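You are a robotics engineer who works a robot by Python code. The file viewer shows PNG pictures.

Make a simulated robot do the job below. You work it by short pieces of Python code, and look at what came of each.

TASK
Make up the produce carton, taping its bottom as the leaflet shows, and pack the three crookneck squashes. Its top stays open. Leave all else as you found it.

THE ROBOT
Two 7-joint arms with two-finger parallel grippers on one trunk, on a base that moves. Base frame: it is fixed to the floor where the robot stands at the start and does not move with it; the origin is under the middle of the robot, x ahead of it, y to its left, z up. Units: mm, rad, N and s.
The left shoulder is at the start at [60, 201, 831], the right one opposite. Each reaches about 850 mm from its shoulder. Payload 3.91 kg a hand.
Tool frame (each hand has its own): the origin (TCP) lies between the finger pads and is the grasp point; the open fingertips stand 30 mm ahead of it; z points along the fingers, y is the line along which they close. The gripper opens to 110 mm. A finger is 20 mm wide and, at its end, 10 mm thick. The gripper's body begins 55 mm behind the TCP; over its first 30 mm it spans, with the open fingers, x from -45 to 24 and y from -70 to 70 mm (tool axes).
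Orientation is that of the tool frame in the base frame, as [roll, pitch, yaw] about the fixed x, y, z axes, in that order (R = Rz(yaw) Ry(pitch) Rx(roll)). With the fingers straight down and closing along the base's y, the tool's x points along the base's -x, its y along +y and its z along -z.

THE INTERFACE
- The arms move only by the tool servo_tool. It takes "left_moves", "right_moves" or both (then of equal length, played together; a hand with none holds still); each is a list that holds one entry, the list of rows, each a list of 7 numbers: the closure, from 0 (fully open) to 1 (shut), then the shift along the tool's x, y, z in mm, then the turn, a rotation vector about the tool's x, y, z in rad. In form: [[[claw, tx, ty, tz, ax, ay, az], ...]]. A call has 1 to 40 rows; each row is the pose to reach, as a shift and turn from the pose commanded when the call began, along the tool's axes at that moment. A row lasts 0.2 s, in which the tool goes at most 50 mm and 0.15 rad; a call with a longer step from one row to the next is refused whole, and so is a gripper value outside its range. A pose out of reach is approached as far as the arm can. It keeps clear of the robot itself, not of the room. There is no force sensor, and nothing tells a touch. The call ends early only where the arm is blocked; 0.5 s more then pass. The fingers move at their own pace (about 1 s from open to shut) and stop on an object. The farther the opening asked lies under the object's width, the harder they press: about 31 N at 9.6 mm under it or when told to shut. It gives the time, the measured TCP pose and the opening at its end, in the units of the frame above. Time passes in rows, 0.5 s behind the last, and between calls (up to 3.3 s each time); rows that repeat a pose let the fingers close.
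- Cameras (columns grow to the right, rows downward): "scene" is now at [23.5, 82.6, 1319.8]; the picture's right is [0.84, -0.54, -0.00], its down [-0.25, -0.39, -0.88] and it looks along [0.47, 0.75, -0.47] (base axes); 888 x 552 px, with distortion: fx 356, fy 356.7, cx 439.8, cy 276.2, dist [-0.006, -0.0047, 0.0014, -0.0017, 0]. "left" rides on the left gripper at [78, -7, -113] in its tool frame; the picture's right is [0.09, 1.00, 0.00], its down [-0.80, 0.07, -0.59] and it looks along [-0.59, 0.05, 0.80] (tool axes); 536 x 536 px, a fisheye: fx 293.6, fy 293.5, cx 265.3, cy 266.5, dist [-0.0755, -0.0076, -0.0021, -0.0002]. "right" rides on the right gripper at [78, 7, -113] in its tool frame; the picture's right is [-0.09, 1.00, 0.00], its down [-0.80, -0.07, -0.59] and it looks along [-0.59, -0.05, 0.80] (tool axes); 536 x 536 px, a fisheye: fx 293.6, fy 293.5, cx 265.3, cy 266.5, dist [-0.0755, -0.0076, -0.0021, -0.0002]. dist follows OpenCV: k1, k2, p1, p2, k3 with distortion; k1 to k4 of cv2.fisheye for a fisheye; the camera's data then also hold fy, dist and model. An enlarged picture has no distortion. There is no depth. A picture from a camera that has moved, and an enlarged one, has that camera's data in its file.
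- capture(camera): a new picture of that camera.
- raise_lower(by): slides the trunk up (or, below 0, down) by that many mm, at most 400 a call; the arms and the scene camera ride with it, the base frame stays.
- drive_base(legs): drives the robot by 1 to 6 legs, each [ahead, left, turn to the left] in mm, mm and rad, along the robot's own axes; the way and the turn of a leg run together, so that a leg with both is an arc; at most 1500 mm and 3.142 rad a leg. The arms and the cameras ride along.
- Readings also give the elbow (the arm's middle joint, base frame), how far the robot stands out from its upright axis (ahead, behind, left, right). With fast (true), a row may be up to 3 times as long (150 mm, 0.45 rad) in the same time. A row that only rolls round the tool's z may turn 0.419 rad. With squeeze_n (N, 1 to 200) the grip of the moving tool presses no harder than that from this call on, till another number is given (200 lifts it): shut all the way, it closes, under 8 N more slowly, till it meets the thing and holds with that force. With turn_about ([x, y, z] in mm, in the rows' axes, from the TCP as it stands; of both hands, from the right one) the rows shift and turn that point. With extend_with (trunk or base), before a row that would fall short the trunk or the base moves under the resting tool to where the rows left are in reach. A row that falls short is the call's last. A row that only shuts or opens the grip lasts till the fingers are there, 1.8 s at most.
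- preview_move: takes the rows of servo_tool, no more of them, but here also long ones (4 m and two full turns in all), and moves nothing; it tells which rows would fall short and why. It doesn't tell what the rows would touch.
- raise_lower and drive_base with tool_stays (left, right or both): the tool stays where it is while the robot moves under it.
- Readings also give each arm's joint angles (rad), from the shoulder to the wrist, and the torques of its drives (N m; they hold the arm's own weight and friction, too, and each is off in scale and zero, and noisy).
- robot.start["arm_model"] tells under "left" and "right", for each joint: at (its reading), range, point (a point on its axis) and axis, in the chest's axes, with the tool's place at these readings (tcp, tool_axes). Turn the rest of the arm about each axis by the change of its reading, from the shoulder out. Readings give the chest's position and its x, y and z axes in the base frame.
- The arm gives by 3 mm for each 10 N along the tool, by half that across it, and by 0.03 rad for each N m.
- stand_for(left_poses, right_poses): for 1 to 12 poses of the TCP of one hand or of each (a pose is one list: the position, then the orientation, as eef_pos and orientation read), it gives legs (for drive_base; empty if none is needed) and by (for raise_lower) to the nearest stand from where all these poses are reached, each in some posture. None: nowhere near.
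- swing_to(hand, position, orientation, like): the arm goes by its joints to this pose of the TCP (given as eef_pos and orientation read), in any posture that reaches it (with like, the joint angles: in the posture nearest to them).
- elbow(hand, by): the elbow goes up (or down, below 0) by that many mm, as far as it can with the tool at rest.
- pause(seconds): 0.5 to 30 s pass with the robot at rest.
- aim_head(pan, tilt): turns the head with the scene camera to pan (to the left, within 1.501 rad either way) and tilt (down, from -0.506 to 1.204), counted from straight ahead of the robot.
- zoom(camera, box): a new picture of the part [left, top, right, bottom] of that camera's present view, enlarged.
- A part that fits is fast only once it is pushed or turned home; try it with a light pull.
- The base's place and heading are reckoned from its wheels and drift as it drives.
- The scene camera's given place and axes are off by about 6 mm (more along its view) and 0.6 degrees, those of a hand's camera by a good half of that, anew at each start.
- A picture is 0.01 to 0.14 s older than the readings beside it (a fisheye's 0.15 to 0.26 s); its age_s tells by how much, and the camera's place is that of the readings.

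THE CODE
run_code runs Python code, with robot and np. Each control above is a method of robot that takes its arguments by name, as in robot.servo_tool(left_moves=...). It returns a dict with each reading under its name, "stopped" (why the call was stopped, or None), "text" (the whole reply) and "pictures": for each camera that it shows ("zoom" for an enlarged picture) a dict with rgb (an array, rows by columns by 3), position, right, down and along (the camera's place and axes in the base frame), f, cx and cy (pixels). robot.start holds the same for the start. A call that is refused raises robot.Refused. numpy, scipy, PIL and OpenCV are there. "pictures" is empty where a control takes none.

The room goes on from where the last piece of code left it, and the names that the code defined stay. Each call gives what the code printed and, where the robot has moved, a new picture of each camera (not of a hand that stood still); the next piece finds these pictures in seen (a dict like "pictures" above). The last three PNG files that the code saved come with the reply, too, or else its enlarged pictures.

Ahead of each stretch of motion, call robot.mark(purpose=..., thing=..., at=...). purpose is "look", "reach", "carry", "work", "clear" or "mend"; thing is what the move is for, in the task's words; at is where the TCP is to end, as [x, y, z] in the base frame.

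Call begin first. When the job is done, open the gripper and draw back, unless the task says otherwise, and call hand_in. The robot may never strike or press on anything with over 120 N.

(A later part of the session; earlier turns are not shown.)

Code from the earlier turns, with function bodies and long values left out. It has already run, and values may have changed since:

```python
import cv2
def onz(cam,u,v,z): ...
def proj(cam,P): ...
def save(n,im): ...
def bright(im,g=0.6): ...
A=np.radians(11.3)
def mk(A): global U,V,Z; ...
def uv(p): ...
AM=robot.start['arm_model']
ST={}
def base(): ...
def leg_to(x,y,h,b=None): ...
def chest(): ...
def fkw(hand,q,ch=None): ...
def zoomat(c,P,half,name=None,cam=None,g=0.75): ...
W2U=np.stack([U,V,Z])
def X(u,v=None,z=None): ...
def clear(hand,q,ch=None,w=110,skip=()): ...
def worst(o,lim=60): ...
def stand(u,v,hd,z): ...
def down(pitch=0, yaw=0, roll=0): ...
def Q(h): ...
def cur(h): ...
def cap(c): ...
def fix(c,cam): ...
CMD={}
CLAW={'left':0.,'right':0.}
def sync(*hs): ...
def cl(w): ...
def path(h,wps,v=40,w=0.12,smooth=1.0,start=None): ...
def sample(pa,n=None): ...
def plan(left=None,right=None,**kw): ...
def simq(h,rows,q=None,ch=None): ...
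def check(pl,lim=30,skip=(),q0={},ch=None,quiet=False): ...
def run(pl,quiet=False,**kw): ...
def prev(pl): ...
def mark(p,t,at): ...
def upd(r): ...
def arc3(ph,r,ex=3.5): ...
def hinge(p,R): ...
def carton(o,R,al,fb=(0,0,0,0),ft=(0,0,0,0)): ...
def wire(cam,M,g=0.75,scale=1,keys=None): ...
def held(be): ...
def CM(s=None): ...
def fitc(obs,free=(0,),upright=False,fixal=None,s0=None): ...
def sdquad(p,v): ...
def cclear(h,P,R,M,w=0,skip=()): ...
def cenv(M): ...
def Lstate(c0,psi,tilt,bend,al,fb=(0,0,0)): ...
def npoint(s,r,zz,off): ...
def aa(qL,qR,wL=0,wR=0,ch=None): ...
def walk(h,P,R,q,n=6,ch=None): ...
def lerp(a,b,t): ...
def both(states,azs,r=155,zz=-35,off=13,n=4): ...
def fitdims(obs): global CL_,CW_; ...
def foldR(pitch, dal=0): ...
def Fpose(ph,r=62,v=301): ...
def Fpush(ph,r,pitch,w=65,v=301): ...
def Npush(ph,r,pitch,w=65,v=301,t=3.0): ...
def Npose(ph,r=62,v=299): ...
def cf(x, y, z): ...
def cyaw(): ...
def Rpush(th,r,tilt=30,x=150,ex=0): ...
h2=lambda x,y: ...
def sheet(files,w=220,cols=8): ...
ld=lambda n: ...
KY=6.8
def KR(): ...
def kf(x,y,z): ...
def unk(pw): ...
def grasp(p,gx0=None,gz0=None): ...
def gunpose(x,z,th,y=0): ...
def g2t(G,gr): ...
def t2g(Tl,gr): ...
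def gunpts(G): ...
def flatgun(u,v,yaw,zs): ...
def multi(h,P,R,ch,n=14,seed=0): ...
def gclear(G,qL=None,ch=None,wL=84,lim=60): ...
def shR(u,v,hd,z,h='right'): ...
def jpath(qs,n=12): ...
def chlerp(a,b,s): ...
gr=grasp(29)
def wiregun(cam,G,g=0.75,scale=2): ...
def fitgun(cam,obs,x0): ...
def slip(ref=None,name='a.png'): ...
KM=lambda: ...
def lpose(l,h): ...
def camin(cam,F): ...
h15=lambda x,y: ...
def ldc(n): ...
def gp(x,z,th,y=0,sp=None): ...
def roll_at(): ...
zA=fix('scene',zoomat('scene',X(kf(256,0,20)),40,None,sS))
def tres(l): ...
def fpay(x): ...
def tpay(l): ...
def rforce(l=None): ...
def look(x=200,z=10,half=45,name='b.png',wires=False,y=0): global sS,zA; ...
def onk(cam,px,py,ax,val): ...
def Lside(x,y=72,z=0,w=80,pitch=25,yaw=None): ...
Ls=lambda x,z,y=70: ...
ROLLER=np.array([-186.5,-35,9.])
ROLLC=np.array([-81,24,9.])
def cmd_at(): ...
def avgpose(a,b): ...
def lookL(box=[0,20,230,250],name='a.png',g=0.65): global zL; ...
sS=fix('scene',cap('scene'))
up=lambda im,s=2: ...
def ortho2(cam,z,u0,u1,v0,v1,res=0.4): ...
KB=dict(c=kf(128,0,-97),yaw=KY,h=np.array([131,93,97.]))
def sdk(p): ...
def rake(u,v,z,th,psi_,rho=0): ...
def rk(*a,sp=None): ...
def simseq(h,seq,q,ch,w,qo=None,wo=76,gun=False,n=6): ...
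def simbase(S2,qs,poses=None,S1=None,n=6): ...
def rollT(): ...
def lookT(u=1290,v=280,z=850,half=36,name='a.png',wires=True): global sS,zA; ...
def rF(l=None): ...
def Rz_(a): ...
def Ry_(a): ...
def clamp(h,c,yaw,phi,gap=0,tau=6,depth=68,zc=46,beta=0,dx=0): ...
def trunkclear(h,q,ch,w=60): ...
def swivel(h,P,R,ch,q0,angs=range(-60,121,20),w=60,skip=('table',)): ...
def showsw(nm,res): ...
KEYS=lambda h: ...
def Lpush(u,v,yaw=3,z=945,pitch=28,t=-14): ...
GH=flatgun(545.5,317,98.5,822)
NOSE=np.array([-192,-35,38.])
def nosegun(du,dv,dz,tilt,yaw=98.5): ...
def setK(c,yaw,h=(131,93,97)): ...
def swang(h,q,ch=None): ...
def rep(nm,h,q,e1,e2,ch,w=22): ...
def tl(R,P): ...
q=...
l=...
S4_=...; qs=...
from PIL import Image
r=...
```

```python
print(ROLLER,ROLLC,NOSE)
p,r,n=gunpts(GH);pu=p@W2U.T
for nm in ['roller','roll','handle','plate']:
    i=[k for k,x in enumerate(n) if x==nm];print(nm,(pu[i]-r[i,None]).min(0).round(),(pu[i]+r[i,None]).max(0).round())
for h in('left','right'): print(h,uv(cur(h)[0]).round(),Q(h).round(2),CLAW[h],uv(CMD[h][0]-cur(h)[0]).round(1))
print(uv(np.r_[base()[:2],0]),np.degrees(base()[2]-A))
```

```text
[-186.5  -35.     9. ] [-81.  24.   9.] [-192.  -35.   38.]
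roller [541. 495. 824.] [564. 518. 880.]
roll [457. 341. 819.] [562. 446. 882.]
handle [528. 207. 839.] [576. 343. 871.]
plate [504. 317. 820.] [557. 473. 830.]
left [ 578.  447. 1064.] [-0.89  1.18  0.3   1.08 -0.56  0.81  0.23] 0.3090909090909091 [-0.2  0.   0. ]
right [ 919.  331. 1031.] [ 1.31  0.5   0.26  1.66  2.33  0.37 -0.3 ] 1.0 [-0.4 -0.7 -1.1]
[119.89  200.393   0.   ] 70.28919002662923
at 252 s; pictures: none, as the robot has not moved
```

```python
ch=chest();qL=Q('left');qR=Q('right')
setK((770,335,919),3)
qR1=simseq('right',[('r1',rk(967,288,900,28,-42,-4)[:2]),('r2',rk(975,288,955,28,-42,-4)[:2])],qR,ch,22,qL,76,True)
setK(kf(128,0,-97),KY)
seq=[('l1',Lpush(480,385,3,1050,28,-5)),('l2',Lpush(455,335,4,1030,26,-10)),('l3',Lpush(460,322,5,945,26,-10))]
qL1=simseq('left',seq,qL,ch,76,qR1,22)
setK((770,335,919),3)
seq=[('l4',Lpush(640,328,3,945,28,-10)),('l5',Lpush(615,360,3,1050,28,-6)),('l6',Lpush(640,430,3,1120,35,0))]
qL2=simseq('left',seq,qL1,ch,76,qR1,22)
for S in [(120,135,18),(120,150,25),(120,120,10),(120,160,35)]:
    print(S);S2=stand(*S,1140);qs=simbase(S2,{'left':qL2,'right':qR1});print('   sw',[swang(h,qs[h],S2) for h in qs],aa(qs['left'],qs['right'],76,22,S2))
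```

```text
r1 err 0.0 0.0 q [ 1.44  0.4   0.46  1.63  2.06  0.21 -0.02] elb [ 554.  132. 1387.] sw 20 trunk 120 {'carton': (41, 'body')}
      wrist [ 774.  234. 1190.] aa (166, 'wr', 'ua') gun {'tray': (12, 'roller'), 'carton': (18, 'roll'), 'axis': 779}
r2 err 0.0 0.0 q [1.44 0.31 0.47 1.56 1.33 0.18 0.76] elb [ 533.  137. 1406.] sw 19 trunk 112 {}
      wrist [ 781.  234. 1245.] aa (166, 'wr', 'ua') gun {'carton': (43, 'roll'), 'axis': 787}
l1 err 0.0 0.0 q [-0.85  0.83  0.33  1.71 -0.56  0.52  0.35] elb [ 102.  450. 1418.] sw 23 trunk 18 {'wall': (27, 'el'), 'carton': (25, 'fing')}
      wrist [ 360.  396. 1252.] aa (76, 'body', 'sh')
l2 err 0.0 0.0 q [-0.9   0.83  0.33  1.81 -0.52  0.44  0.45] elb [ 104.  438. 1422.] sw 22 trunk 13 {'wall': (39, 'el'), 'carton': (22, 'fing')}
      wrist [ 341.  363. 1234.] aa (29, 'body', 'sh')
l3 err 0.0 0.0 q [-1.04  1.01  0.15  1.84 -0.57  0.18  0.56] elb [ 162.  406. 1394.] sw 15 trunk -13 {'carton': (18, 'fing')}
      wrist [ 345.  348. 1149.] aa (29, 'wr', 'sh')
l4 err 0.0 0.0 q [-0.99  1.43  0.35  1.02 -0.53  0.6   0.3 ] elb [ 246.  419. 1282.] sw 29 trunk -21 {'carton': (0, 'fing')}
      wrist [ 519.  357. 1145.] aa (97, 'fa', 'sh')
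l5 err 0.0 0.0 q [-0.97  1.2   0.37  1.09 -0.52  0.77  0.27] elb [ 202.  428. 1346.] sw 28 trunk -10 {'carton': (38, 'fing')}
      wrist [ 495.  375. 1252.] aa (110, 'wr', 'ua')
l6 err 0.0 0.0 q [-0.93  1.15  0.36  0.96 -0.57  0.81  0.15] elb [ 189.  441. 1354.] sw 28 trunk -3 {'wall': (37, 'el')}
      wrist [ 497.  422. 1307.] aa (148, 'body', 'fa')
(120, 135, 18)
base left 0.0 [-0.27  0.42 -0.02  1.72 -0.55  0.52  0.29] [ 218.  453. 1443.] {'wall': (16, 'el')}
base right 0.0 [-0.41  1.23 -0.75  0.64  0.85  0.42  2.01] [ 491.  128. 1289.] {}
   sw [20, -21] (133, 'body', 'fa')
(120, 150, 25)
base left 0.0 [-0.37  0.53  0.02  1.63 -0.57  0.55  0.33] [ 216.  461. 1436.] {'wall': (14, 'el')}
base right 0.0 [-0.31  1.04 -0.64  0.9   0.91  0.31  1.78] [ 499.  133. 1331.] {}
   sw [20, -11] (136, 'body', 'fa')
(120, 120, 10)
base left 0.0 [-0.14  0.29 -0.08  1.81 -0.51  0.49  0.23] [ 220.  441. 1449.] {'wall': (17, 'el')}
base right 1.8 [-0.37  1.51 -0.9   0.05  0.71  0.65  2.41] [ 504.   92. 1201.] {}
   sw [21, -33] (141, 'body', 'fa')
(120, 160, 35)
base left 0.0 [-0.49  0.68  0.1   1.49 -0.57  0.6   0.32] [ 210.  463. 1421.] {'wall': (15, 'el')}
base right 0.0 [-0.11  0.82 -0.49  1.14  0.97  0.2   1.53] [ 516.  126. 1367.] {}
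   sw [22, -1] (144, 'body', 'fa')
at 252 s; pictures: none, as the robot has not moved
```

```python
setK(kf(128,0,-97),KY)
for nm,pose in [('stay',None),('l1',Lpush(500,385,3,1055,22,-3))]:
    q=Q('left') if pose is None else walk('left',*pose,Q('left'),6,ch)[0]
    for S in [(120,135,18),(120,145,25)]:
        print(nm,S);S2=stand(*S,1140);qs=simbase(S2,{'left':q,'right':qR1});print('   sw',[swang(h,qs[h],S2) for h in qs],aa(qs['left'],qs['right'],76,22,S2))
S2=stand(120,140,22,1140);qs=simbase(S2,{'left':Q('left'),'right':qR1})
seq=[('l1',Lpush(490,360,5,1045,14,0)),('l2',Lpush(462,324,6,1030,12,0)),('l3',Lpush(466,321,6,955,12,0))]
qL1=simseq('left',seq,qs['left'],S2,76,qs['right'],22)
setK((770,335,919),3)
seq=[('l4',Lpush(640,332,3,955,22,0)),('l5',Lpush(620,360,3,1040,28,0)),('l6',Lpush(720,435,3,1060,40,0))]
qL2=simseq('left',seq,qL1,S2,76,qs['right'],22)
print(uv(fkw('left',qL2,S2)[2][1]).round(),uv(fkw('right',qs['right'],S2)[2][1]).round())
```

```text
stay (120, 135, 18)
base left 0.0 [-0.24  0.49 -0.1   1.81 -0.55  0.49  0.35] [ 240.  455. 1434.] {'wall': (12, 'el'), 'carton': (17, 'fing')}
base right 0.0 [-0.41  1.23 -0.75  0.64  0.85  0.42  2.01] [ 491.  128. 1289.] {}
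   sw [18, -21] (179, 'body', 'fa')
stay (120, 145, 25)
base left 0.0 [-0.34  0.59 -0.05  1.72 -0.56  0.53  0.37] [ 234.  461. 1425.] {'wall': (11, 'el'), 'carton': (17, 'fing')}
base right 0.0 [-0.32  1.06 -0.66  0.88  0.91  0.32  1.8 ] [ 499.  133. 1328.] {}
   sw [18, -12] (185, 'body', 'fa')
l1 (120, 135, 18)
base left 0.0 [-0.34  0.25 -0.06  2.12 -0.52  0.54  0.39] [ 161.  450. 1458.] {'wall': (21, 'el'), 'carton': (31, 'fing')}
base right 0.0 [-0.41  1.23 -0.75  0.64  0.85  0.42  2.01] [ 491.  128. 1289.] {}
   sw [20, -21] (150, 'wr', 'el')
l1 (120, 145, 25)
base left 0.0 [-0.42  0.36 -0.    2.04 -0.53  0.56  0.41] [ 160.  454. 1455.] {'wall': (20, 'el'), 'carton': (31, 'fing')}
base right 0.0 [-0.32  1.06 -0.66  0.88  0.91  0.32  1.8 ] [ 499.  133. 1328.] {}
   sw [20, -12] (154, 'wr', 'el')
base left 0.0 [-0.29  0.55 -0.07  1.76 -0.56  0.51  0.36] [ 236.  458. 1429.] {'wall': (12, 'el'), 'carton': (17, 'fing')}
base right 0.0 [-0.37  1.13 -0.7   0.79  0.89  0.36  1.89] [ 495.  132. 1313.] {}
l1 err 0.0 0.0 q [-0.49  0.39 -0.03  2.01 -0.53  0.72  0.52] elb [ 186.  437. 1455.] sw 19 trunk 60 {'wall': (41, 'el'), 'carton': (25, 'fing')}
      wrist [ 424.  354. 1271.] aa (108, 'wr', 'el')
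l2 err 0.0 0.0 q [-0.59  0.41 -0.02  2.09 -0.54  0.7   0.68] elb [ 189.  423. 1458.] sw 17 trunk 55 {'carton': (22, 'fing')}
      wrist [ 404.  318. 1258.] aa (86, 'wr', 'el')
l3 err 0.0 0.0 q [-0.62  0.61 -0.13  2.14 -0.68  0.45  0.82] elb [ 250.  397. 1439.] sw 13 trunk 46 {'carton': (12, 'fing')}
      wrist [ 408.  315. 1183.] aa (112, 'wr', 'el')
l4 err 0.0 0.0 q [-0.47  0.88 -0.06  1.64 -0.68  0.47  0.63] elb [ 328.  400. 1384.] sw 15 trunk 53 {'carton': (0, 'fing')}
      wrist [ 543.  327. 1169.] aa (98, 'wr', 'fa')
l5 err 0.0 0.0 q [-0.47  0.63 -0.05  1.76 -0.69  0.49  0.59] elb [ 260.  423. 1428.] sw 17 trunk 57 {'carton': (30, 'fing')}
      wrist [ 501.  354. 1243.] aa (104, 'wr', 'el')
l6 err 0.0 0.0 q [-0.27  0.75  0.    1.49 -0.7   0.36  0.42] elb [ 295.  457. 1394.] sw 20 trunk 72 {'wall': (21, 'el'), 'carton': (33, 'fing')}
      wrist [ 562.  427. 1234.] aa (127, 'body', 'wr')
[  99.  348. 1140.] [ 250.  -25. 1140.]
at 252 s; pictures: none, as the robot has not moved
```

```python
setK(kf(128,0,-97),KY)
print(uv(ST['left_elbow']).round(),uv(fkw('left',Q('left'))[2][3]).round(),swang('left',Q('left')))
Sm=stand(120,135,52,1140);S2=stand(120,135,20,1140)
qs=simbase(Sm,{'left':Q('left'),'right':qR1});qs=simbase(S2,qs,None,Sm)
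setK((770,335,919),3)
qL2=walk('left',*Lpush(466,321,6,955,12,0),qs['left'],6,S2)[0]
for p_ in [Lpush(640,332,3,955,22,0),Lpush(620,360,3,1040,28,0),Lpush(800,440,3,1075,50,0)]: qL2=walk('left',*p_,qL2,6,S2)[0]
rep('L',"left",qL2,0,0,S2,76)
G=lambda g:g2t(g,gr)
seq=[('r3',rk(950,275,1045,40,-30,-30)[:2]),('f1',G(flatgun(800,255,5,1075))),('n1',G(nosegun(170,-90,235,5,50))),('n2',G(nosegun(20,-35,200,20,85))),('n3',G(nosegun(0,-45,120,22))),('n4',G(nosegun(0,-15,8,13))),('home',G(GH))]
qR2=simseq('right',seq,qs['right'],S2,22,qL2,76,True)
```

```text
[ 188.  449. 1344.] [ 193.  450. 1344.] 26
base left 0.0 [-0.57  0.97  0.19  1.29 -0.56  0.72  0.22] [ 203.  444. 1371.] {'wall': (18, 'body'), 'carton': (17, 'fing')}
base right 0.0 [ 0.27  0.57 -0.28  1.34  1.1   0.08  1.25] [ 537.  106. 1391.] {}
base left 0.0 [-0.25  0.52 -0.07  1.79 -0.56  0.51  0.35] [ 238.  457. 1431.] {'wall': (18, 'body'), 'carton': (17, 'fing')}
base right 0.0 [-0.4   1.2  -0.76  0.71  0.91  0.4   1.94] [ 491.  133. 1299.] {}
L err 0 0 q [-0.24  0.88 -0.04  1.29 -0.71  0.23  0.42] elb [ 339.  444. 1365.] sw 18 trunk 75 {'wall': (29, 'body')}
r3 err 19.4 0.088 q [-0.34  1.35 -1.02  0.05  0.65  1.06  2.13] elb [ 509.  145. 1249.] sw -39 trunk 62 {}
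      wrist [ 763.  305. 1337.] aa (54, 'body', 'body') gun {'carton': (41, 'roller'), 'axis': 802}
f1 err 0.0 0.0 q [-0.71  1.   -0.88  1.13  0.2   0.82  0.35] elb [ 409.  143. 1376.] sw -21 trunk 27 {}
      wrist [ 692.  246. 1293.] aa (47, 'body', 'body') gun {'carton': (55, 'roll'), 'axis': 579}
n1 err 0.0 0.0 q [-0.99  0.57 -0.61  1.78  0.07  0.62 -0.14] elb [ 323.   42. 1460.] sw 0 trunk 18 {}
      wrist [ 515.  230. 1301.] aa (59, 'fa', 'body') gun {'carton': (42, 'plate'), 'left': (-14, 'roll', 'cam'), 'axis': 387}
n2 err 0.0 0.0 q [-0.89  0.6  -0.41  1.6   0.02  1.04 -0.62] elb [ 343.   47. 1453.] sw 5 trunk 29 {}
      wrist [ 519.  273. 1330.] aa (44, 'wr', 'body') gun {'wall': (36, 'roller'), 'sill': (52, 'roller'), 'left': (49, 'roller', 'cam'), 'axis': 387}
n3 err 0.0 0.0 q [-0.73  0.71 -0.34  1.65  0.    0.9  -0.91] elb [ 381.   68. 1432.] sw 6 trunk 35 {}
      wrist [ 546.  267. 1257.] aa (60, 'fa', 'wr') gun {'wall': (45, 'roller'), 'sill': (14, 'roller'), 'axis': 396}
n4 err 0.0 0.0 q [-0.48  0.96 -0.17  1.73  0.11  0.44 -1.09] elb [ 458.   99. 1366.] sw 11 trunk 53 {'carton': (21, 'body')}
      wrist [ 553.  251. 1110.] aa (102, 'wr', 'wr') gun {'wall': (22, 'roller'), 'sill': (37, 'roller'), 'table': (10, 'roller'), 'axis': 409}
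home err 0.0 0.0 q [-0.11  1.08  0.13  1.77  0.1   0.18 -1.33] elb [ 531.   43. 1302.] sw 27 trunk 90 {'table': (9, 'fing'), 'leaf': (2, 'fa'), 'supp': (36, 'cam'), 'carton': (18, 'body')}
      wrist [ 562.  210. 1040.] aa (154, 'cam', 'wr') gun {'wall': (17, 'roller'), 'sill': (45, 'roller'), 'table': (-3, 'roll'), 'supp': (54, 'handle'), 'axis': 414}
at 252 s; pictures: none, as the robot has not moved
```

```python
def simpath(h,wps,q,ch,claw=1.0,v=40,w=0.12,smooth=1.0):
    P,R=fkw(h,q,ch)[:2];rows=sample(path(h,[(a[0],a[1],a[2] if len(a)>2 else None)+tuple(a[3:]) for a in wps],v,w,smooth,(P,R,claw)));return rows,simq(h,rows,q,ch)
def evalpath(h,rows,sq,ch,w,qo=None,wo=0,gun=False,lim=40):
    o={}
    def put(k,v,i):
        if v[0]<lim and(k not in o or v[0]<o[k][0]): o[k]=tuple(v)+(i,)
    for i,((P,R,c),(q,e1,e2,_)) in enumerate(zip(rows,sq)):
        for k,v in clear(h,q,ch,w).items(): put(k,v,i)
        put('trunk',(trunkclear(h,q,ch,w),),i)
        if qo is not None: put('aa',aa(qo,q,wo,w,ch) if h=='right' else aa(q,qo,w,wo,ch),i)
        if gun:
            for k,v in gclear(t2g((P,R),gr),qo,ch,wo).items():
                if k!='axis': put('g_'+k,v,i)
    return o
def gflat(u,v,z,yaw,tilt=0): return G((X(u,v,z),down(-tilt,yaw)))
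wps=[rk(915,250,1050,45,-28,-35)[:2],gflat(740,205,1135,15),gflat(610,205,1110,58,8),gflat(556,235,1070,90,18),G(nosegun(0,-45,120,22)),G(nosegun(0,-15,8,13)),G(GH)]
for a in wps: print(uv(a[0]).round(),uv(a[0]-205*a[1][:,2]).round())
rows,sq=simpath('right',wps,qs['right'],S2);print(len(rows),max(x[1] for x in sq),[swang('right',x[0],S2) for x in sq])
print(evalpath('right',rows,sq,S2,22,None,0,True))
q0=walk('left',*Lpush(466,321,6,955,12,0),qs['left'],6,S2)[0]
for p_ in [Lpush(640,332,3,955,22,0),Lpush(620,360,3,1040,28,0)]: q0=walk('left',*p_,q0,6,S2)[0]
for a in [(800,440,3,1075,50,0),(800,440,0,1180,65,0),(720,440,0,1180,60,0),(400,430,0,1100,15,0),(380,400,0,1130,15,0),(700,445,0,1250,70,0)]:
    q,e1,e2=walk('left',*Lpush(*a),q0,6,S2);rep(str(a),'left',q,e1,e2,S2,0)
    o=evalpath('right',rows,sq,S2,22,q,0,True,90);print('     ',o.get('aa'),o.get('g_left'))
```

```text
[ 855.  379. 1189.] [ 743.  318. 1350.]
[ 731.  203. 1136.] [ 635.  177. 1315.]
[ 605.  197. 1112.] [ 566.  135. 1304.]
[ 556.  227. 1074.] [ 556.  187. 1275.]
[ 543.  292. 1054.] [ 546.  267. 1257.]
[545. 307. 913.] [ 553.  251. 1110.]
[547. 308. 861.] [ 562.  210. 1040.]
41 0.0031123564070699404 [-21, -24, -27, -30, -32, -35, -36, -34, -31, -29, -27, -25, -23, -21, -19, -17, -16, -14, -12, -11, -9, -7, -3, 0, 3, 5, 8, 9, 9, 10, 10, 10, 9, 8, 7, 8, 10, 12, 19, 26, 28]
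{'g_carton': (-12, 'roller', 30), 'trunk': (29, 13), 'g_leaf': (3, 'handle', 31), 'g_sill': (3, 'roller', 35), 'g_wall': (17, 'roller', 39), 'carton': (18, 'body', 39), 'g_table': (-3, 'roll', 40), 'table': (9, 'fing', 40), 'leaf': (1, 'fa', 40), 'supp': (36, 'cam', 40)}
(800, 440, 3, 1075, 50, 0) err 0.0 0.0 q [-0.24  0.88 -0.04  1.29 -0.71  0.23  0.42] elb [ 339.  444. 1365.] sw 18 trunk 75 {'wall': (29, 'body')}
      (32, 'body', 'body', 7) (1, 'handle', 'body', 11)
(800, 440, 0, 1180, 65, 0) err 0.0 0.0 q [-0.29  0.73 -0.11  1.37 -0.78  0.01  0.48] elb [ 299.  441. 1401.] sw 16 trunk 70 {'wall': (26, 'body')}
      (-11, 'body', 'cam', 10) (17, 'handle', 'body', 11)
(720, 440, 0, 1180, 60, 0) err 0.0 0.0 q [-0.32  0.51 -0.13  1.65 -0.78  0.04  0.48] elb [ 236.  445. 1436.] sw 17 trunk 68 {'wall': (26, 'body')}
      (27, 'body', 'cam', 11) (50, 'handle', 'fing', 10)
(400, 430, 0, 1100, 15, 0) err 0.0 0.0 q [-0.3  -0.06 -0.06  2.18 -0.4   0.88  0.09] elb [  47.  451. 1455.] sw 25 trunk 74 {'wall': (27, 'el')}
      None None
(380, 400, 0, 1130, 15, 0) err 0.0 0.0 q [-0.42 -0.15 -0.02  2.18 -0.39  1.01  0.2 ] elb [  16.  454. 1447.] sw 27 trunk 78 {'wall': (24, 'el')}
      None None
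(700, 445, 0, 1250, 70, 0) err 0.0 0.0 q [-0.52  0.39 -0.37  1.73 -0.81 -0.12  0.55] elb [ 195.  426. 1456.] sw 13 trunk 59 {'wall': (20, 'body')}
      (44, 'fing', 'cam', 9) None
at 252 s; pictures: none, as the robot has not moved
```

```python
wA=[rk(915,250,1050,45,-28,-35)[:2],gflat(740,205,1135,15)]
wB=[gflat(615,220,1135,55,3),gflat(550,262,1100,92,12),G(nosegun(0,-48,125,22)),G(nosegun(0,-48,45,20)),G(nosegun(0,-15,8,13)),G(GH)]
for S in [(120,135,20),(120,150,28),(120,165,35),(120,190,20),(120,200,5)]:
    S2=stand(*S,1140);print('=====',S,uv(shR(*S,1140)).round(),uv(shR(*S,1140,'left')).round())
    setK(kf(128,0,-97),KY)
    qs=simbase(S2,{'left':Q('left'),'right':qR1})
    setK((770,335,919),3)
    r1,s1=simpath('right',wA,qs['right'],S2);print(round(max(x[1] for x in s1),1),evalpath('right',r1,s1,S2,22,None,0,True))
    r2,s2=simpath('right',wB,s1[-1][0],S2);print(round(max(x[1] for x in s2),1),evalpath('right',r2,s2,S2,22,None,0,True),[swang('right',x[0],S2) for x in s2][-8:],s2[-1][0].round(2))
    showsw('home',swivel('right',*G(GH),S2,s2[-1][0],range(-20,41,10),22,('table','carton')))
```

```text
===== (120, 135, 20) [ 244.  -35. 1140.] [ 107.  344. 1141.]
base left 0.0 [-0.26  0.52 -0.08  1.79 -0.55  0.5   0.35] [ 238.  456. 1431.] {'wall': (12, 'el'), 'carton': (17, 'fing')}
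base right 0.0 [-0.39  1.19 -0.74  0.71  0.87  0.39  1.96] [ 493.  130. 1300.] {}
0.0 {'g_carton': (6, 'roller', 4), 'trunk': (30, 15)}
0.0 {'trunk': (33, 0), 'g_leaf': (32, 'handle', 9), 'g_carton': (27, 'roller', 10), 'g_sill': (16, 'roller', 15), 'leaf': (1, 'fa', 20), 'carton': (18, 'body', 19), 'g_table': (-3, 'roll', 20), 'g_wall': (17, 'roller', 19), 'table': (9, 'fing', 20), 'supp': (36, 'cam', 20)} [9, 8, 8, 9, 13, 19, 26, 28] [-0.09  1.08  0.15  1.77  0.01  0.18 -1.24]
home -20:17 -10:28 0:21 10:14 20:7 30:0 40:-8 | best (-10, 'leaf:fa', array([-0.62,  1.18, -0.54,  1.77,  1.45,  0.59, -2.33]))
===== (120, 150, 28) [ 267.   -1. 1140.] [  78.  355. 1141.]
base left 0.0 [-0.38  0.64 -0.03  1.68 -0.56  0.55  0.38] [ 231.  463. 1421.] {'wall': (11, 'el'), 'carton': (17, 'fing')}
base right 0.0 [-0.27  0.98 -0.61  0.97  0.93  0.28  1.71] [ 503.  132. 1342.] {}
0.0 {'g_carton': (6, 'roller', 4)}
0.0 {'g_leaf': (32, 'handle', 9), 'g_carton': (27, 'roller', 10), 'g_sill': (16, 'roller', 15), 'leaf': (3, 'fa', 20), 'carton': (18, 'body', 19), 'g_table': (-3, 'roll', 20), 'g_wall': (17, 'roller', 19), 'table': (9, 'fing', 20), 'supp': (36, 'cam', 20)} [10, 9, 8, 9, 13, 20, 27, 29] [ 0.1   0.98  0.16  1.91 -0.01  0.1  -1.27]
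home -20:33 -10:33 0:26 10:18 20:10 30:2 40:-5 | best (-20, 'leaf:wr', array([-0.62,  1.18, -0.74,  1.91,  1.67,  0.74, -2.51]))
===== (120, 165, 35) [ 284.   33. 1140.] [  53.  363. 1141.]
base left 0.0 [-0.48  0.74  0.02  1.59 -0.57  0.59  0.39] [ 226.  468. 1411.] {'wall': (9, 'el'), 'carton': (17, 'fing')}
base right 0.0 [-0.1   0.81 -0.47  1.15  0.97  0.2   1.52] [ 516.  125. 1368.] {}
0.0 {'g_carton': (6, 'roller', 4)}
0.0 {'g_leaf': (32, 'handle', 9), 'g_carton': (27, 'roller', 10), 'g_sill': (16, 'roller', 15), 'leaf': (5, 'fa', 20), 'carton': (18, 'body', 19), 'g_table': (-3, 'roll', 20), 'g_wall': (17, 'roller', 19), 'table': (9, 'fing', 20), 'supp': (36, 'cam', 20)} [9, 7, 6, 8, 12, 20, 28, 29] [ 0.3   0.89  0.19  2.03  0.05  0.03 -1.4 ]
home -20:34 -10:34 0:30 10:22 20:13 30:5 40:-3 | best (-20, 'leaf:wr', array([-0.49,  1.11, -0.78,  2.03,  1.74,  0.76, -2.67]))
===== (120, 190, 20) [ 244.   20. 1140.] [ 107.  399. 1141.]
base left 0.0 [-0.44  0.55 -0.14  1.82 -0.6   0.5   0.52] [ 246.  480. 1438.] {'wall': (-2, 'el'), 'carton': (17, 'fing')}
base right 0.0 [-0.31  1.04 -0.55  0.89  0.87  0.33  1.73] [ 497.  139. 1331.] {}
0.0 {'g_carton': (6, 'roller', 4)}
0.0 {'g_leaf': (32, 'handle', 9), 'g_carton': (27, 'roller', 10), 'g_sill': (16, 'roller', 15), 'leaf': (2, 'fa', 20), 'carton': (18, 'body', 19), 'g_table': (-3, 'roll', 20), 'g_wall': (17, 'roller', 19), 'table': (9, 'fing', 20), 'supp': (36, 'cam', 20)} [12, 11, 11, 12, 15, 22, 29, 30] [ 0.06  1.01  0.18  1.89 -0.08  0.16 -1.29]
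home -20:27 -10:34 0:26 10:19 20:10 30:2 40:-5 | best (-10, 'leaf:fa', array([-0.54,  1.12, -0.57,  1.89,  1.5 ,  0.62, -2.52]))
===== (120, 200, 5) [ 196.    4. 1140.] [ 161.  405. 1141.]
base left 0.0 [-0.37  0.34 -0.32  2.02 -0.66  0.44  0.61] [ 260.  484. 1454.] {'wall': (-6, 'el'), 'carton': (17, 'fing')}
base right 0.0 [-0.44  1.36 -0.66  0.4   0.76  0.54  2.05] [ 485.  138. 1254.] {}
5.7 {'g_carton': (6, 'roller', 4), 'trunk': (22, 13)}
0.0 {'trunk': (28, 0), 'g_leaf': (32, 'handle', 9), 'g_carton': (27, 'roller', 10), 'g_sill': (16, 'roller', 15), 'leaf': (0, 'fa', 20), 'carton': (18, 'body', 19), 'g_table': (-3, 'roll', 20), 'g_wall': (17, 'roller', 19), 'table': (9, 'fing', 20), 'supp': (36, 'cam', 20)} [10, 9, 9, 11, 14, 21, 27, 29] [-0.2   1.14  0.17  1.69  0.01  0.3  -1.37]
home -20:5 -10:21 0:22 10:15 20:7 30:0 40:-10 | best (0, 'leaf:fa', array([-0.59,  1.18, -0.34,  1.69,  1.12,  0.53, -2.22]))
at 252 s; pictures: none, as the robot has not moved
```

```python
cL=cap('left');P,R=cur('left')
# rectify onto tool plane x=+10
ys=np.arange(-85,85,0.2);zs=np.arange(45,-60,-0.2);Yg,Zg=np.meshgrid(ys,zs)
pts=P+np.stack([10+0*Yg,Yg,Zg],-1).reshape(-1,3)@R.T
q=proj(fix('left',cL),pts).reshape(len(zs),len(ys),2).astype(np.float32)
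im=bright(cv2.remap(cL['rgb'],q[...,0],q[...,1],cv2.INTER_CUBIC),0.55).copy()
for y in range(-80,81,10): cv2.line(im,(int((y+85)*5),0),(int((y+85)*5),8),(255,255,0),1);cv2.putText(im,str(y),(int((y+85)*5)-10,20),0,0.35,(255,255,0))
for z in range(40,-60,-10): cv2.line(im,(0,int((45-z)*5)),(8,int((45-z)*5)),(255,255,0),1);cv2.putText(im,str(z),(10,int((45-z)*5)+4),0,0.35,(255,255,0))
save('a.png',up(im,1.5));print(ST['left_gripper_width'])
```

```text
75.9
at 252 s; pictures: a.png
```

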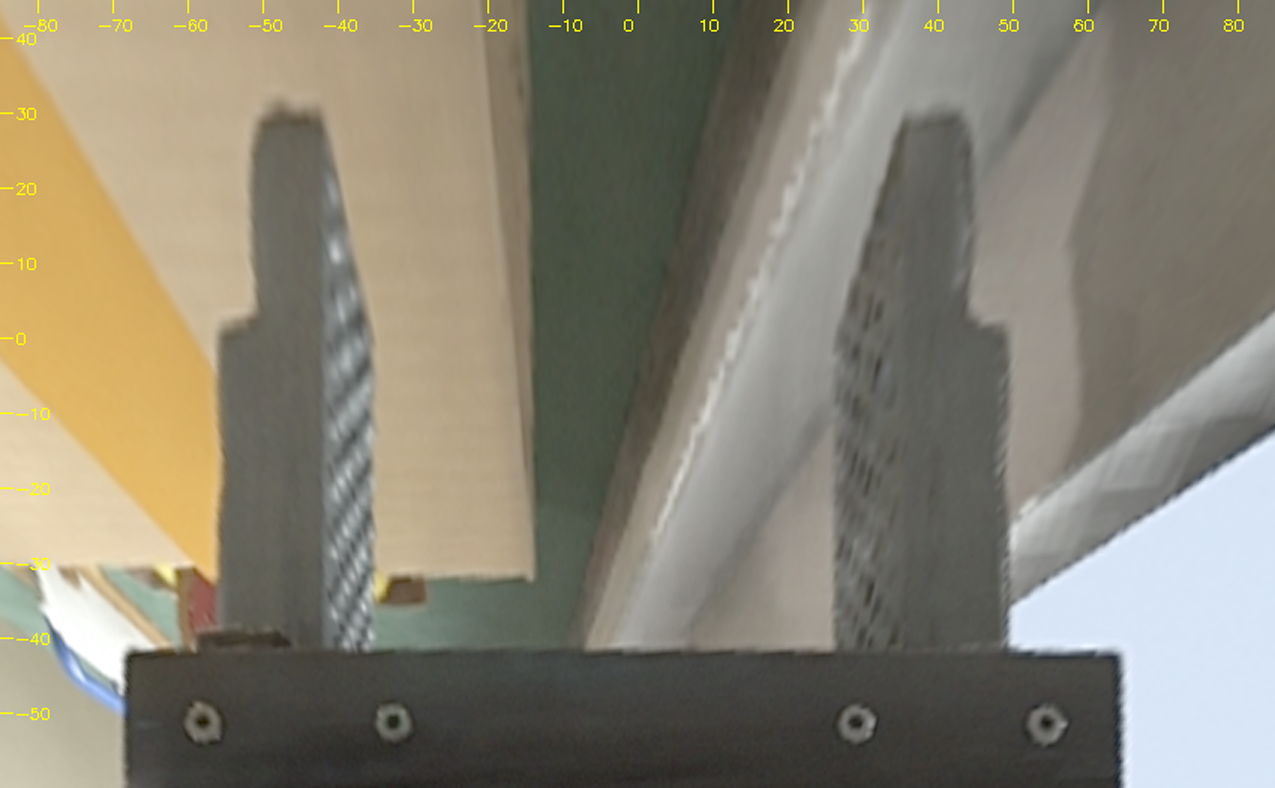

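```python
setK(kf(128,0,-97),KY)
pl=plan(right=[rk(966,288,875,28,-42,-4,sp=15),rk(968,288,905,28,-42,-4,sp=25),rk(968,285,965,28,-42,-4)],v=35)
check(pl);prev(pl)
mark('carry','tape dispenser',pl['right'][-1][0]);run(pl)
lookT(1030,270,850,60,'a.png',False)
```

```text
right 8 rows; ikerr 0.0 0.0 q [1.37 0.27 0.37 1.58 1.34 0.21 0.79] elb [ 522.  145. 1415.] {}
arm-arm (158, 'wr', 'ua', 0)
every row is in reach
right at [ 926.   326.8 1154.3] err [ 1.2 -1.4 -0.2] rot [ 0.001 -0.005 -0.002] w 21.8 elb [ 521.  135. 1415.] q [1.48 0.28 0.51 1.57 1.26 0.18 0.83] {}
at 254 s; pictures: scene, right, a.png
```

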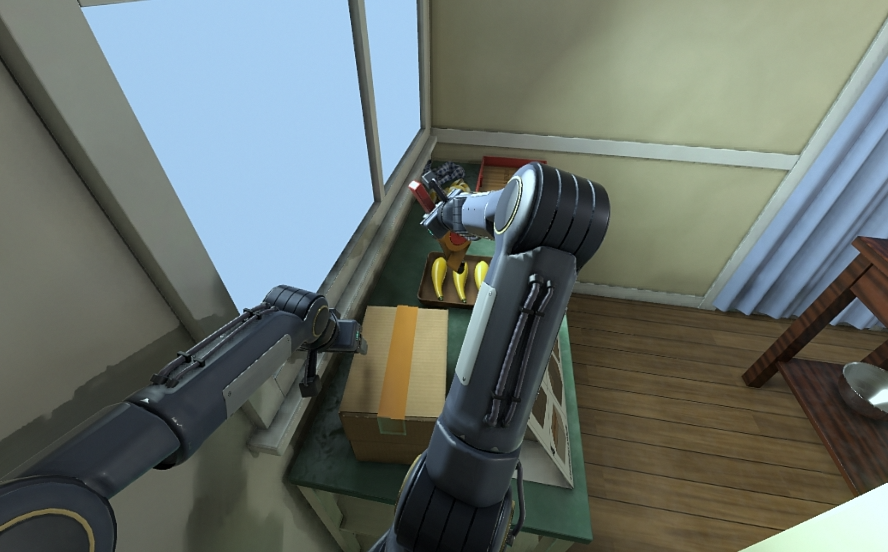

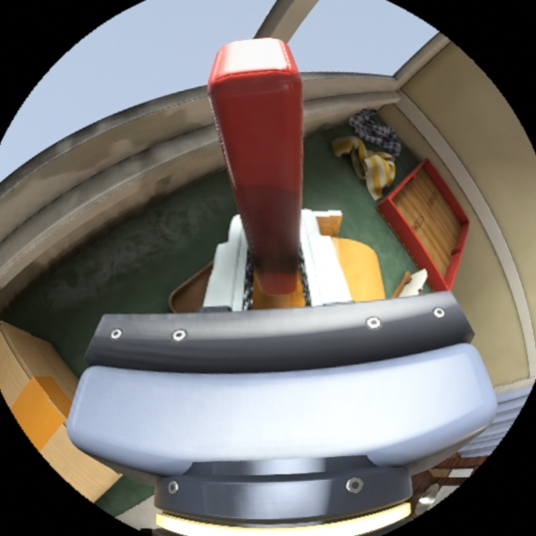

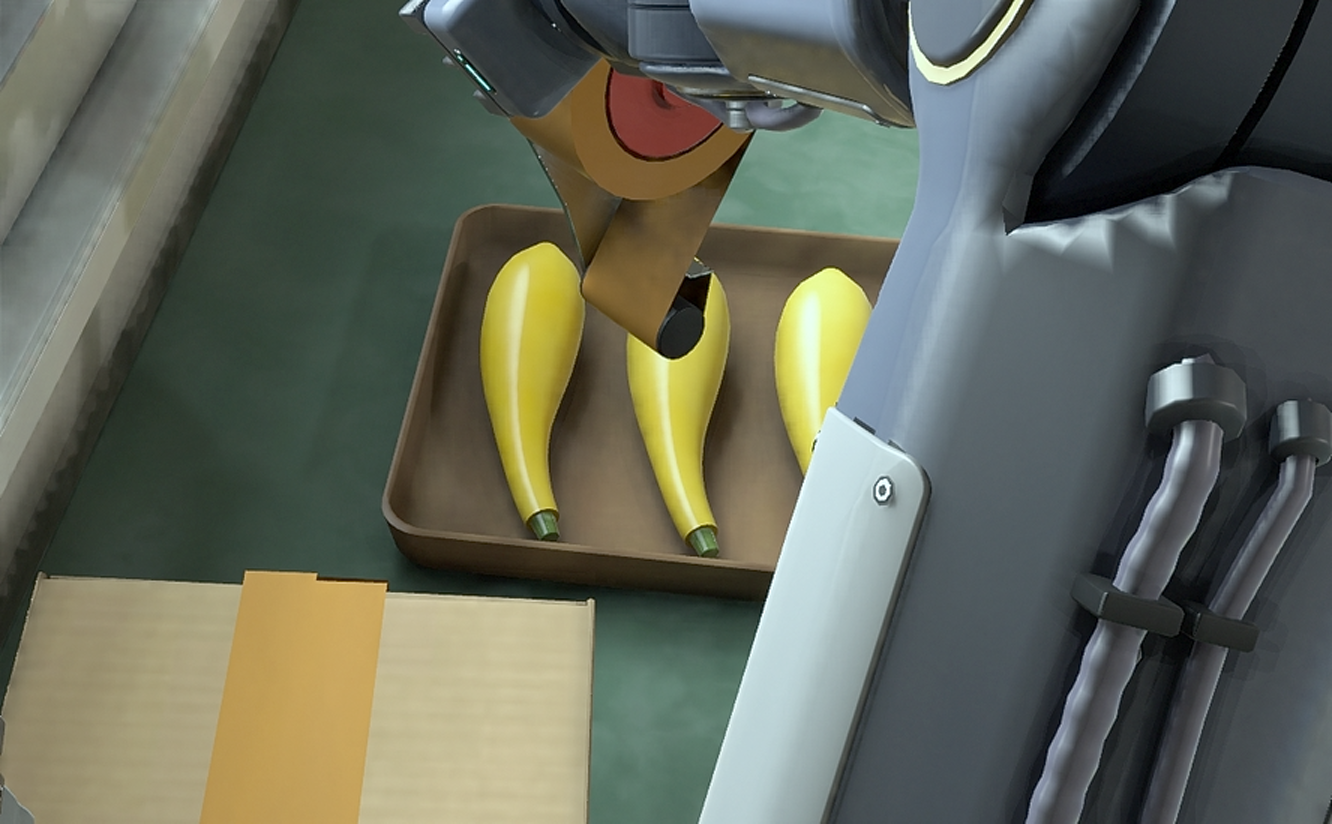

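```python
Sm=stand(120,137,52,1140);S2=stand(120,137,22,1140)
qs=simbase(Sm,{'left':Q('left'),'right':Q('right')});qs=simbase(S2,qs,None,Sm)
b1=X(120,137,0);l1=leg_to(b1[0],b1[1],A+np.radians(52));l2=[0,0,np.radians(-30)]
print(l1,l2)
mark('carry','tape dispenser',cur('right')[0])
r=upd(robot.drive_base(legs=[l1,l2],tool_stays='both'));print(r['stopped']);sync()
r=upd(robot.aim_head(pan=-0.2,tilt=0.85))
for h in('left','right'): print(h,uv(cur(h)[0]).round(),Q(h).round(2),uv(ST[h+'_elbow']).round(),swang(h,Q(h)),worst(clear(h,Q(h),None,76),40))
print(uv(np.r_[base()[:2],0]),np.degrees(base()[2]-A),chest()[0][2],ST['right_gripper_width'])
```

```text
base left 0.0 [-0.57  0.97  0.18  1.3  -0.56  0.71  0.23] [ 202.  444. 1373.] {'wall': (20, 'body'), 'carton': (18, 'fing')}
base right 0.0 [ 0.28  0.53 -0.26  1.38  1.02  0.08  1.32] [ 531.   99. 1398.] {}
base left 0.0 [-0.28  0.54 -0.06  1.77 -0.57  0.51  0.36] [ 235.  457. 1429.] {'wall': (20, 'body'), 'carton': (18, 'fing')}
base right 0.0 [-0.39  1.1  -0.7   0.83  0.88  0.35  1.88] [ 488.  127. 1323.] {}
[-55.705083327798484, -30.820120974432218, -0.31920658348758923] [0, 0, np.float64(-0.5235987755982988)]
None
left [ 578.  443. 1063.] [-0.31  0.54 -0.07  1.77 -0.56  0.52  0.36] [ 235.  455. 1430.] 18 {'wall': (21, 'el'), 'carton': (18, 'fing')}
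right [ 926.  321. 1154.] [-0.39  1.07 -0.69  0.86  0.9   0.34  1.84] [ 487.  120. 1328.] -14 {}
[114.528 136.811   0.   ] 22.10343945612699 1139.1 21.8
at 264 s; pictures: scene, right, left
```

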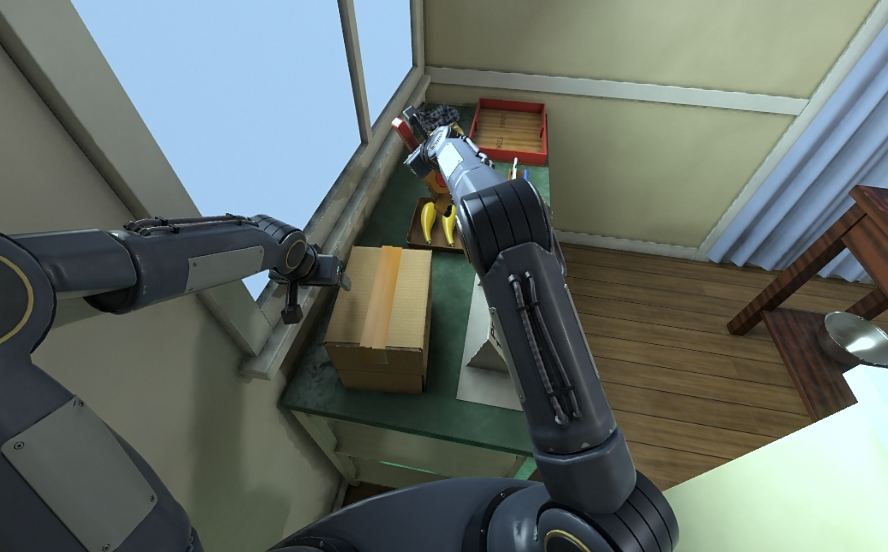

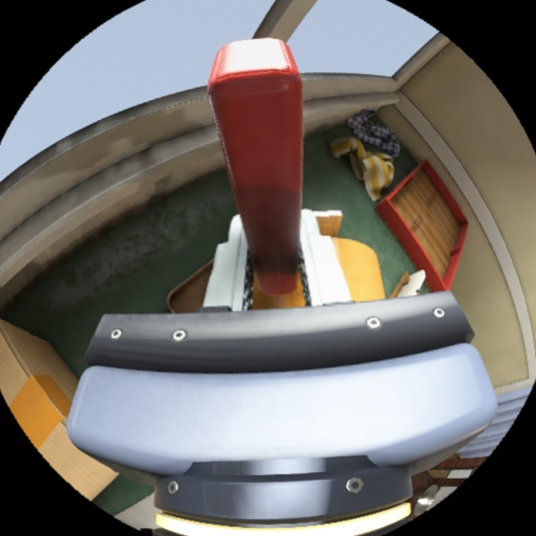

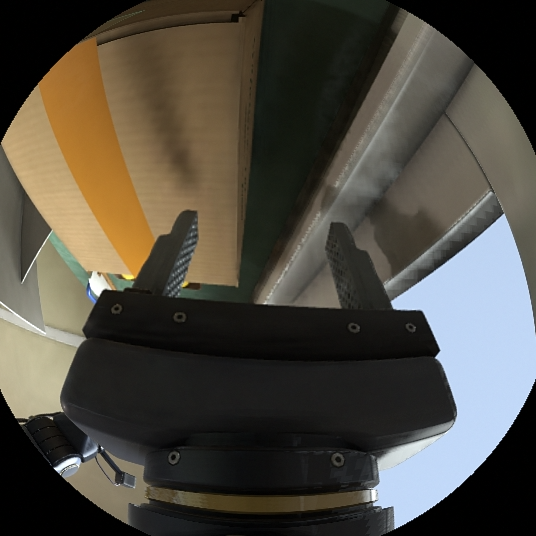

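```python
def ROOM(): return {'b1':np.array([X(413,-58,822),X(413,533,822),X(1300,533,822),X(413,533,822)]),'b2':np.array([X(494,-22,824),X(494,158,824),X(912,158,824),X(494,158,824)]),'t1':np.array([X(494,125,1086),X(912,125,1086)])}
def lookW(P,half,M,name='a.png',g=0.75):
    global sS,zA
    sS=fix('scene',cap('scene'));zA=fix('scene',zoomat('scene',P,half,None,sS));save(name,wire(zA,M,g,1.5))
lookW(X(560,320,900),105,{**ROOM(),**KM()})
```

```text
at 264 s; pictures: a.png
```

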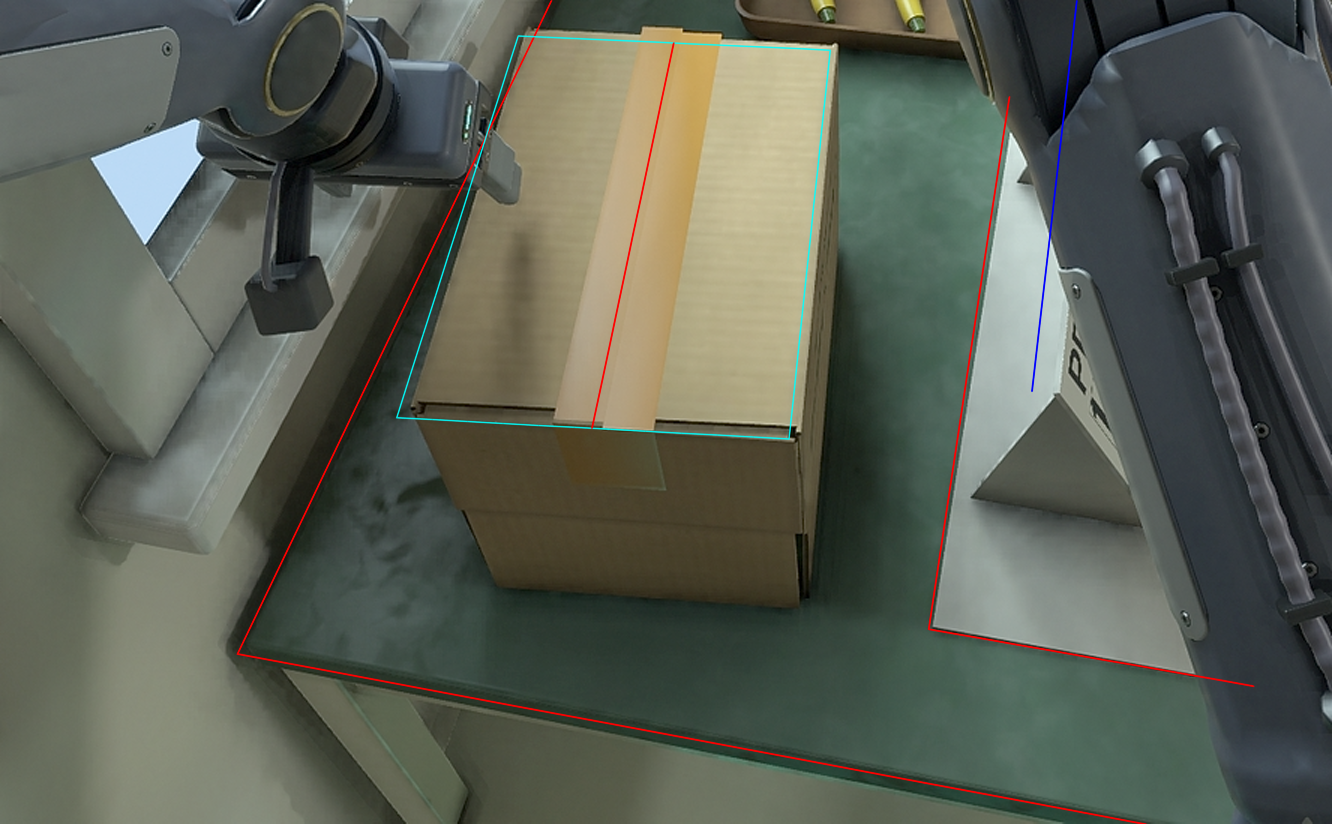

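```python
sS=fix('scene',cap('scene'))
def h15(x,y): return (x+0.5)/1.5-0.5,(y+0.5)/1.5-0.5
cs=[uv(onz(zA,*h15(*p),1016)).round(1) for p in[(411,414),(799,435),(837,46),(524,32)]];print(cs)
setK(kf(128,0,-97)+[3,-3,0],KY)
c100=cl(100)
wL=[Lpush(505,370,6,1048,14,0)+(c100,),Lpush(462,320,7,1035,12,0)+(c100,),Lpush(464,316,7,965,12,0)+(c100,30),Lpush(478,317.5,7,955,12,0)+(c100,15)]
pl=plan(left=wL);check(pl);prev(pl)
print(evalpath('left',pl['left'],simq('left',pl['left']),chest(),100,Q('right'),22))
```

```text
[array([ 473.4,  407.6, 1016. ]), array([ 495. ,  226.6, 1016. ]), array([ 750.3,  257.6, 1016. ]), array([ 728.2,  441.3, 1016. ])]
left 11 rows; ikerr 0.0 0.0 q [-0.62  0.63 -0.12  2.1  -0.66  0.47  0.83] elb [ 257.  395. 1435.] {'wall': (22, 'el', 0), 'carton': (4, 'fing', 10)}
arm-arm (93, 'wr', 'el', 5)
every row is in reach
{'wall': (22, 'el', 0), 'carton': (4, 'fing', 10)}
at 264 s; pictures: scene
```

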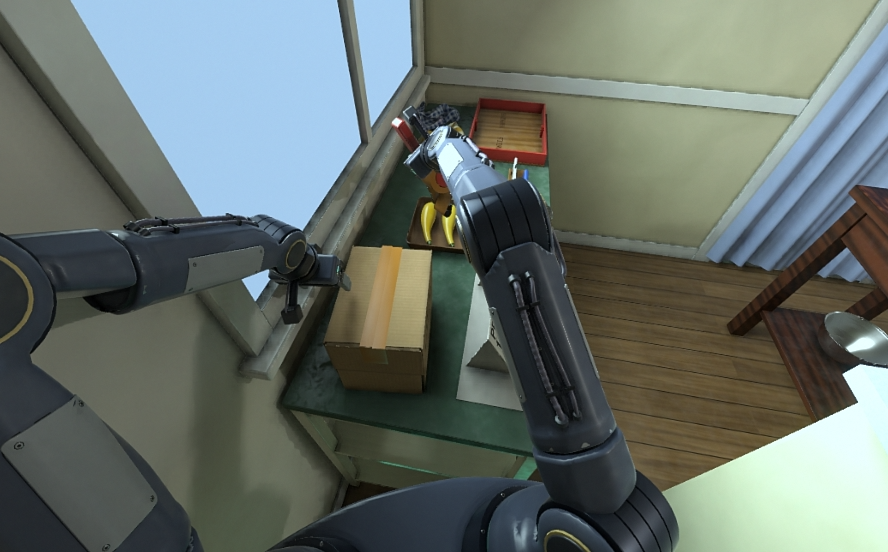

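```python
qLa=simq('left',pl['left'])[-1][0]
wA=[rk(915,250,1070,45,-28,-35),gflat(750,205,1145,15)+(None,)]
wP=[Lpush(490,317.5,7,955,12,0)+(c100,15),Lpush(560,319,3.5,955,15,0)+(c100,22),Lpush(645,321,0,955,20,0)+(c100,22)]
rowsL,sqL=simpath('left',wP,qLa,chest(),c100)
rowsR=sample(path('right',wA),len(rowsL));sqR=simq('right',rowsR);print(len(rowsL),len(sample(path('right',wA))),max(x[1] for x in sqR))
setK((773,321,919),0)
print(evalpath('right',rowsR,sqR,chest(),22,sqL[-1][0],100,True,60));print(evalpath('right',rowsR,sqR,chest(),22,qLa,100,True,60))
print(sqR[-1][0].round(2),uv(fkw('right',sqR[-1][0])[2][3]).round(),swang('right',sqR[-1][0]))
wC=[Lpush(615,330,0,965,20,0)+(c100,),Lpush(520,380,0,1030,20,0)+(cl(50),),Lpush(395,425,0,1090,20,0)+(1.,)]
rowsC,sqC=simpath('left',wC,sqL[-1][0],chest(),c100);print(evalpath('left',rowsC,sqC,chest(),60,sqR[-1][0],22,False,60),sqC[-1][0].round(2),uv(fkw('left',sqC[-1][0])[2][3]).round())
r2,s2=simpath('right',wB,sqR[-1][0],chest());print(evalpath('right',r2,s2,chest(),22,sqC[-1][0],0,True,60),[swang('right',x[0]) for x in s2])
```

```text
10 23 0.006853937739089416
{'trunk': (35, 5), 'g_carton': (12, 'roller', 1), 'aa': (48, 'wr', 'cam', 7)}
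{'trunk': (35, 5), 'g_carton': (12, 'roller', 1)}
[-0.73  0.64 -0.79  1.48 -0.01  0.7   0.2 ] [ 378.   63. 1439.] -5
{'carton': (4, 'fing', 0), 'trunk': (55, 0), 'wall': (18, 'el', 6)} [-0.28 -0.08 -0.    2.27 -0.43  0.74  0.13] [  31.  452. 1453.]
{'trunk': (38, 0), 'g_leaf': (32, 'handle', 9), 'g_carton': (30, 'roller', 10), 'g_sill': (16, 'roller', 15), 'g_wall': (17, 'roller', 19), 'leaf': (1, 'fa', 20), 'carton': (17, 'body', 19), 'g_table': (-3, 'roll', 20), 'table': (9, 'fing', 20), 'supp': (36, 'cam', 20), 'g_supp': (54, 'handle', 20)} [-5, -2, 2, 5, 8, 10, 12, 13, 13, 13, 13, 13, 12, 9, 8, 8, 9, 13, 20, 27, 28]
at 264 s; pictures: none, as the robot has not moved
```

```python
wA=[rk(945,262,1045,38,-34,-20),rk(905,235,1095,52,-22,-45),gflat(760,200,1150,15)+(None,)]
pl=plan(left=wL+wP,right=wA,w=0.13);n=len(pl['left']);print(n)
setK((692,325,919),0,(210,105,97))
sR=simq('right',pl['right']);sL=simq('left',pl['left']);print(max(x[1] for x in sR),evalpath('right',pl['right'],sR,chest(),22,None,0,True,60))
print([aa(a[0],b[0],100,22)[0] for a,b in zip(sL,sR)])
print([gclear(t2g(r_[:2],gr),a[0],None,100,200).get('left',(200,))[0] for r_,a in zip(pl['right'],sL)])
prev(pl)
```

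```text
21
0.002642731988604167 {'trunk': (30, 10), 'g_carton': (28, 'roller', 2)}
[182, 157, 127, 101, 77, 54, 42, 46, 63, 82, 91, 101, 113, 126, 105, 88, 78, 75, 79, 89, 89]
[200, 200, 200, 200, 200, 200, 200, 200, 200, 200, 200, 200, 192, 164, 140, 121, 106, 90, 85, 89, 91]
every row is in reach
at 264 s; pictures: scene
```

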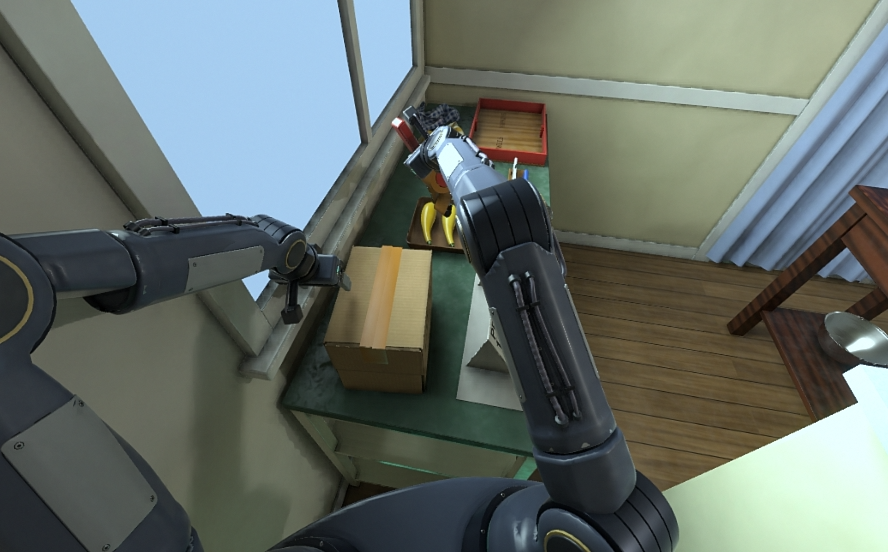

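```python
k=11
p1={h:r_[:k] for h,r_ in pl.items()};p2={h:r_[k:] for h,r_ in pl.items()}
setK(kf(128,0,-97)+[3,-3,0],KY)
mark('reach','produce carton',p1['left'][-1][0]);r=run(p1)
if not r['stopped']:
    setK((773,321,919),0)
    mark('work','produce carton',p2['left'][-1][0]);r=run(p2)
KO=np.array([645,321,1016.]);KY=0
lookW(X(700,320,900),105,{**ROOM(),**KM()})
```

```text
left at [466.4 316.7 983.5] err [0.7 1.2 0.4] rot [-0.002  0.003  0.005] w 99.8 elb [ 257.  396. 1434.] q [-0.62  0.63 -0.12  2.08 -0.65  0.48  0.81] {'carton': (1, 'fing')}
right at [ 805.5  332.7 1193.6] err [ 1.9 -3.2 -0.9] rot [0.001 0.003 0.004] w 21.8 elb [ 421.  156. 1368.] q [-0.66  1.01 -0.92  0.82  0.4   1.01  1.3 ] {}
left at [625.  322.1 980.7] err [-0.3  1.1  0.9] rot [-0.001  0.001 -0.003] w 99.8 elb [ 330.  402. 1378.] q [-0.45  0.89 -0.02  1.58 -0.63  0.55  0.53] {'carton': (0, 'fing')}
right at [ 751.1  196.5 1149.2] err [ 0.  -1.1 -1.9] rot [-0.001  0.    -0.001] w 21.8 elb [ 377.   62. 1434.] q [-0.72  0.65 -0.81  1.44  0.03  0.72  0.15] {}
at 270 s; pictures: scene, right, left, a.png
```

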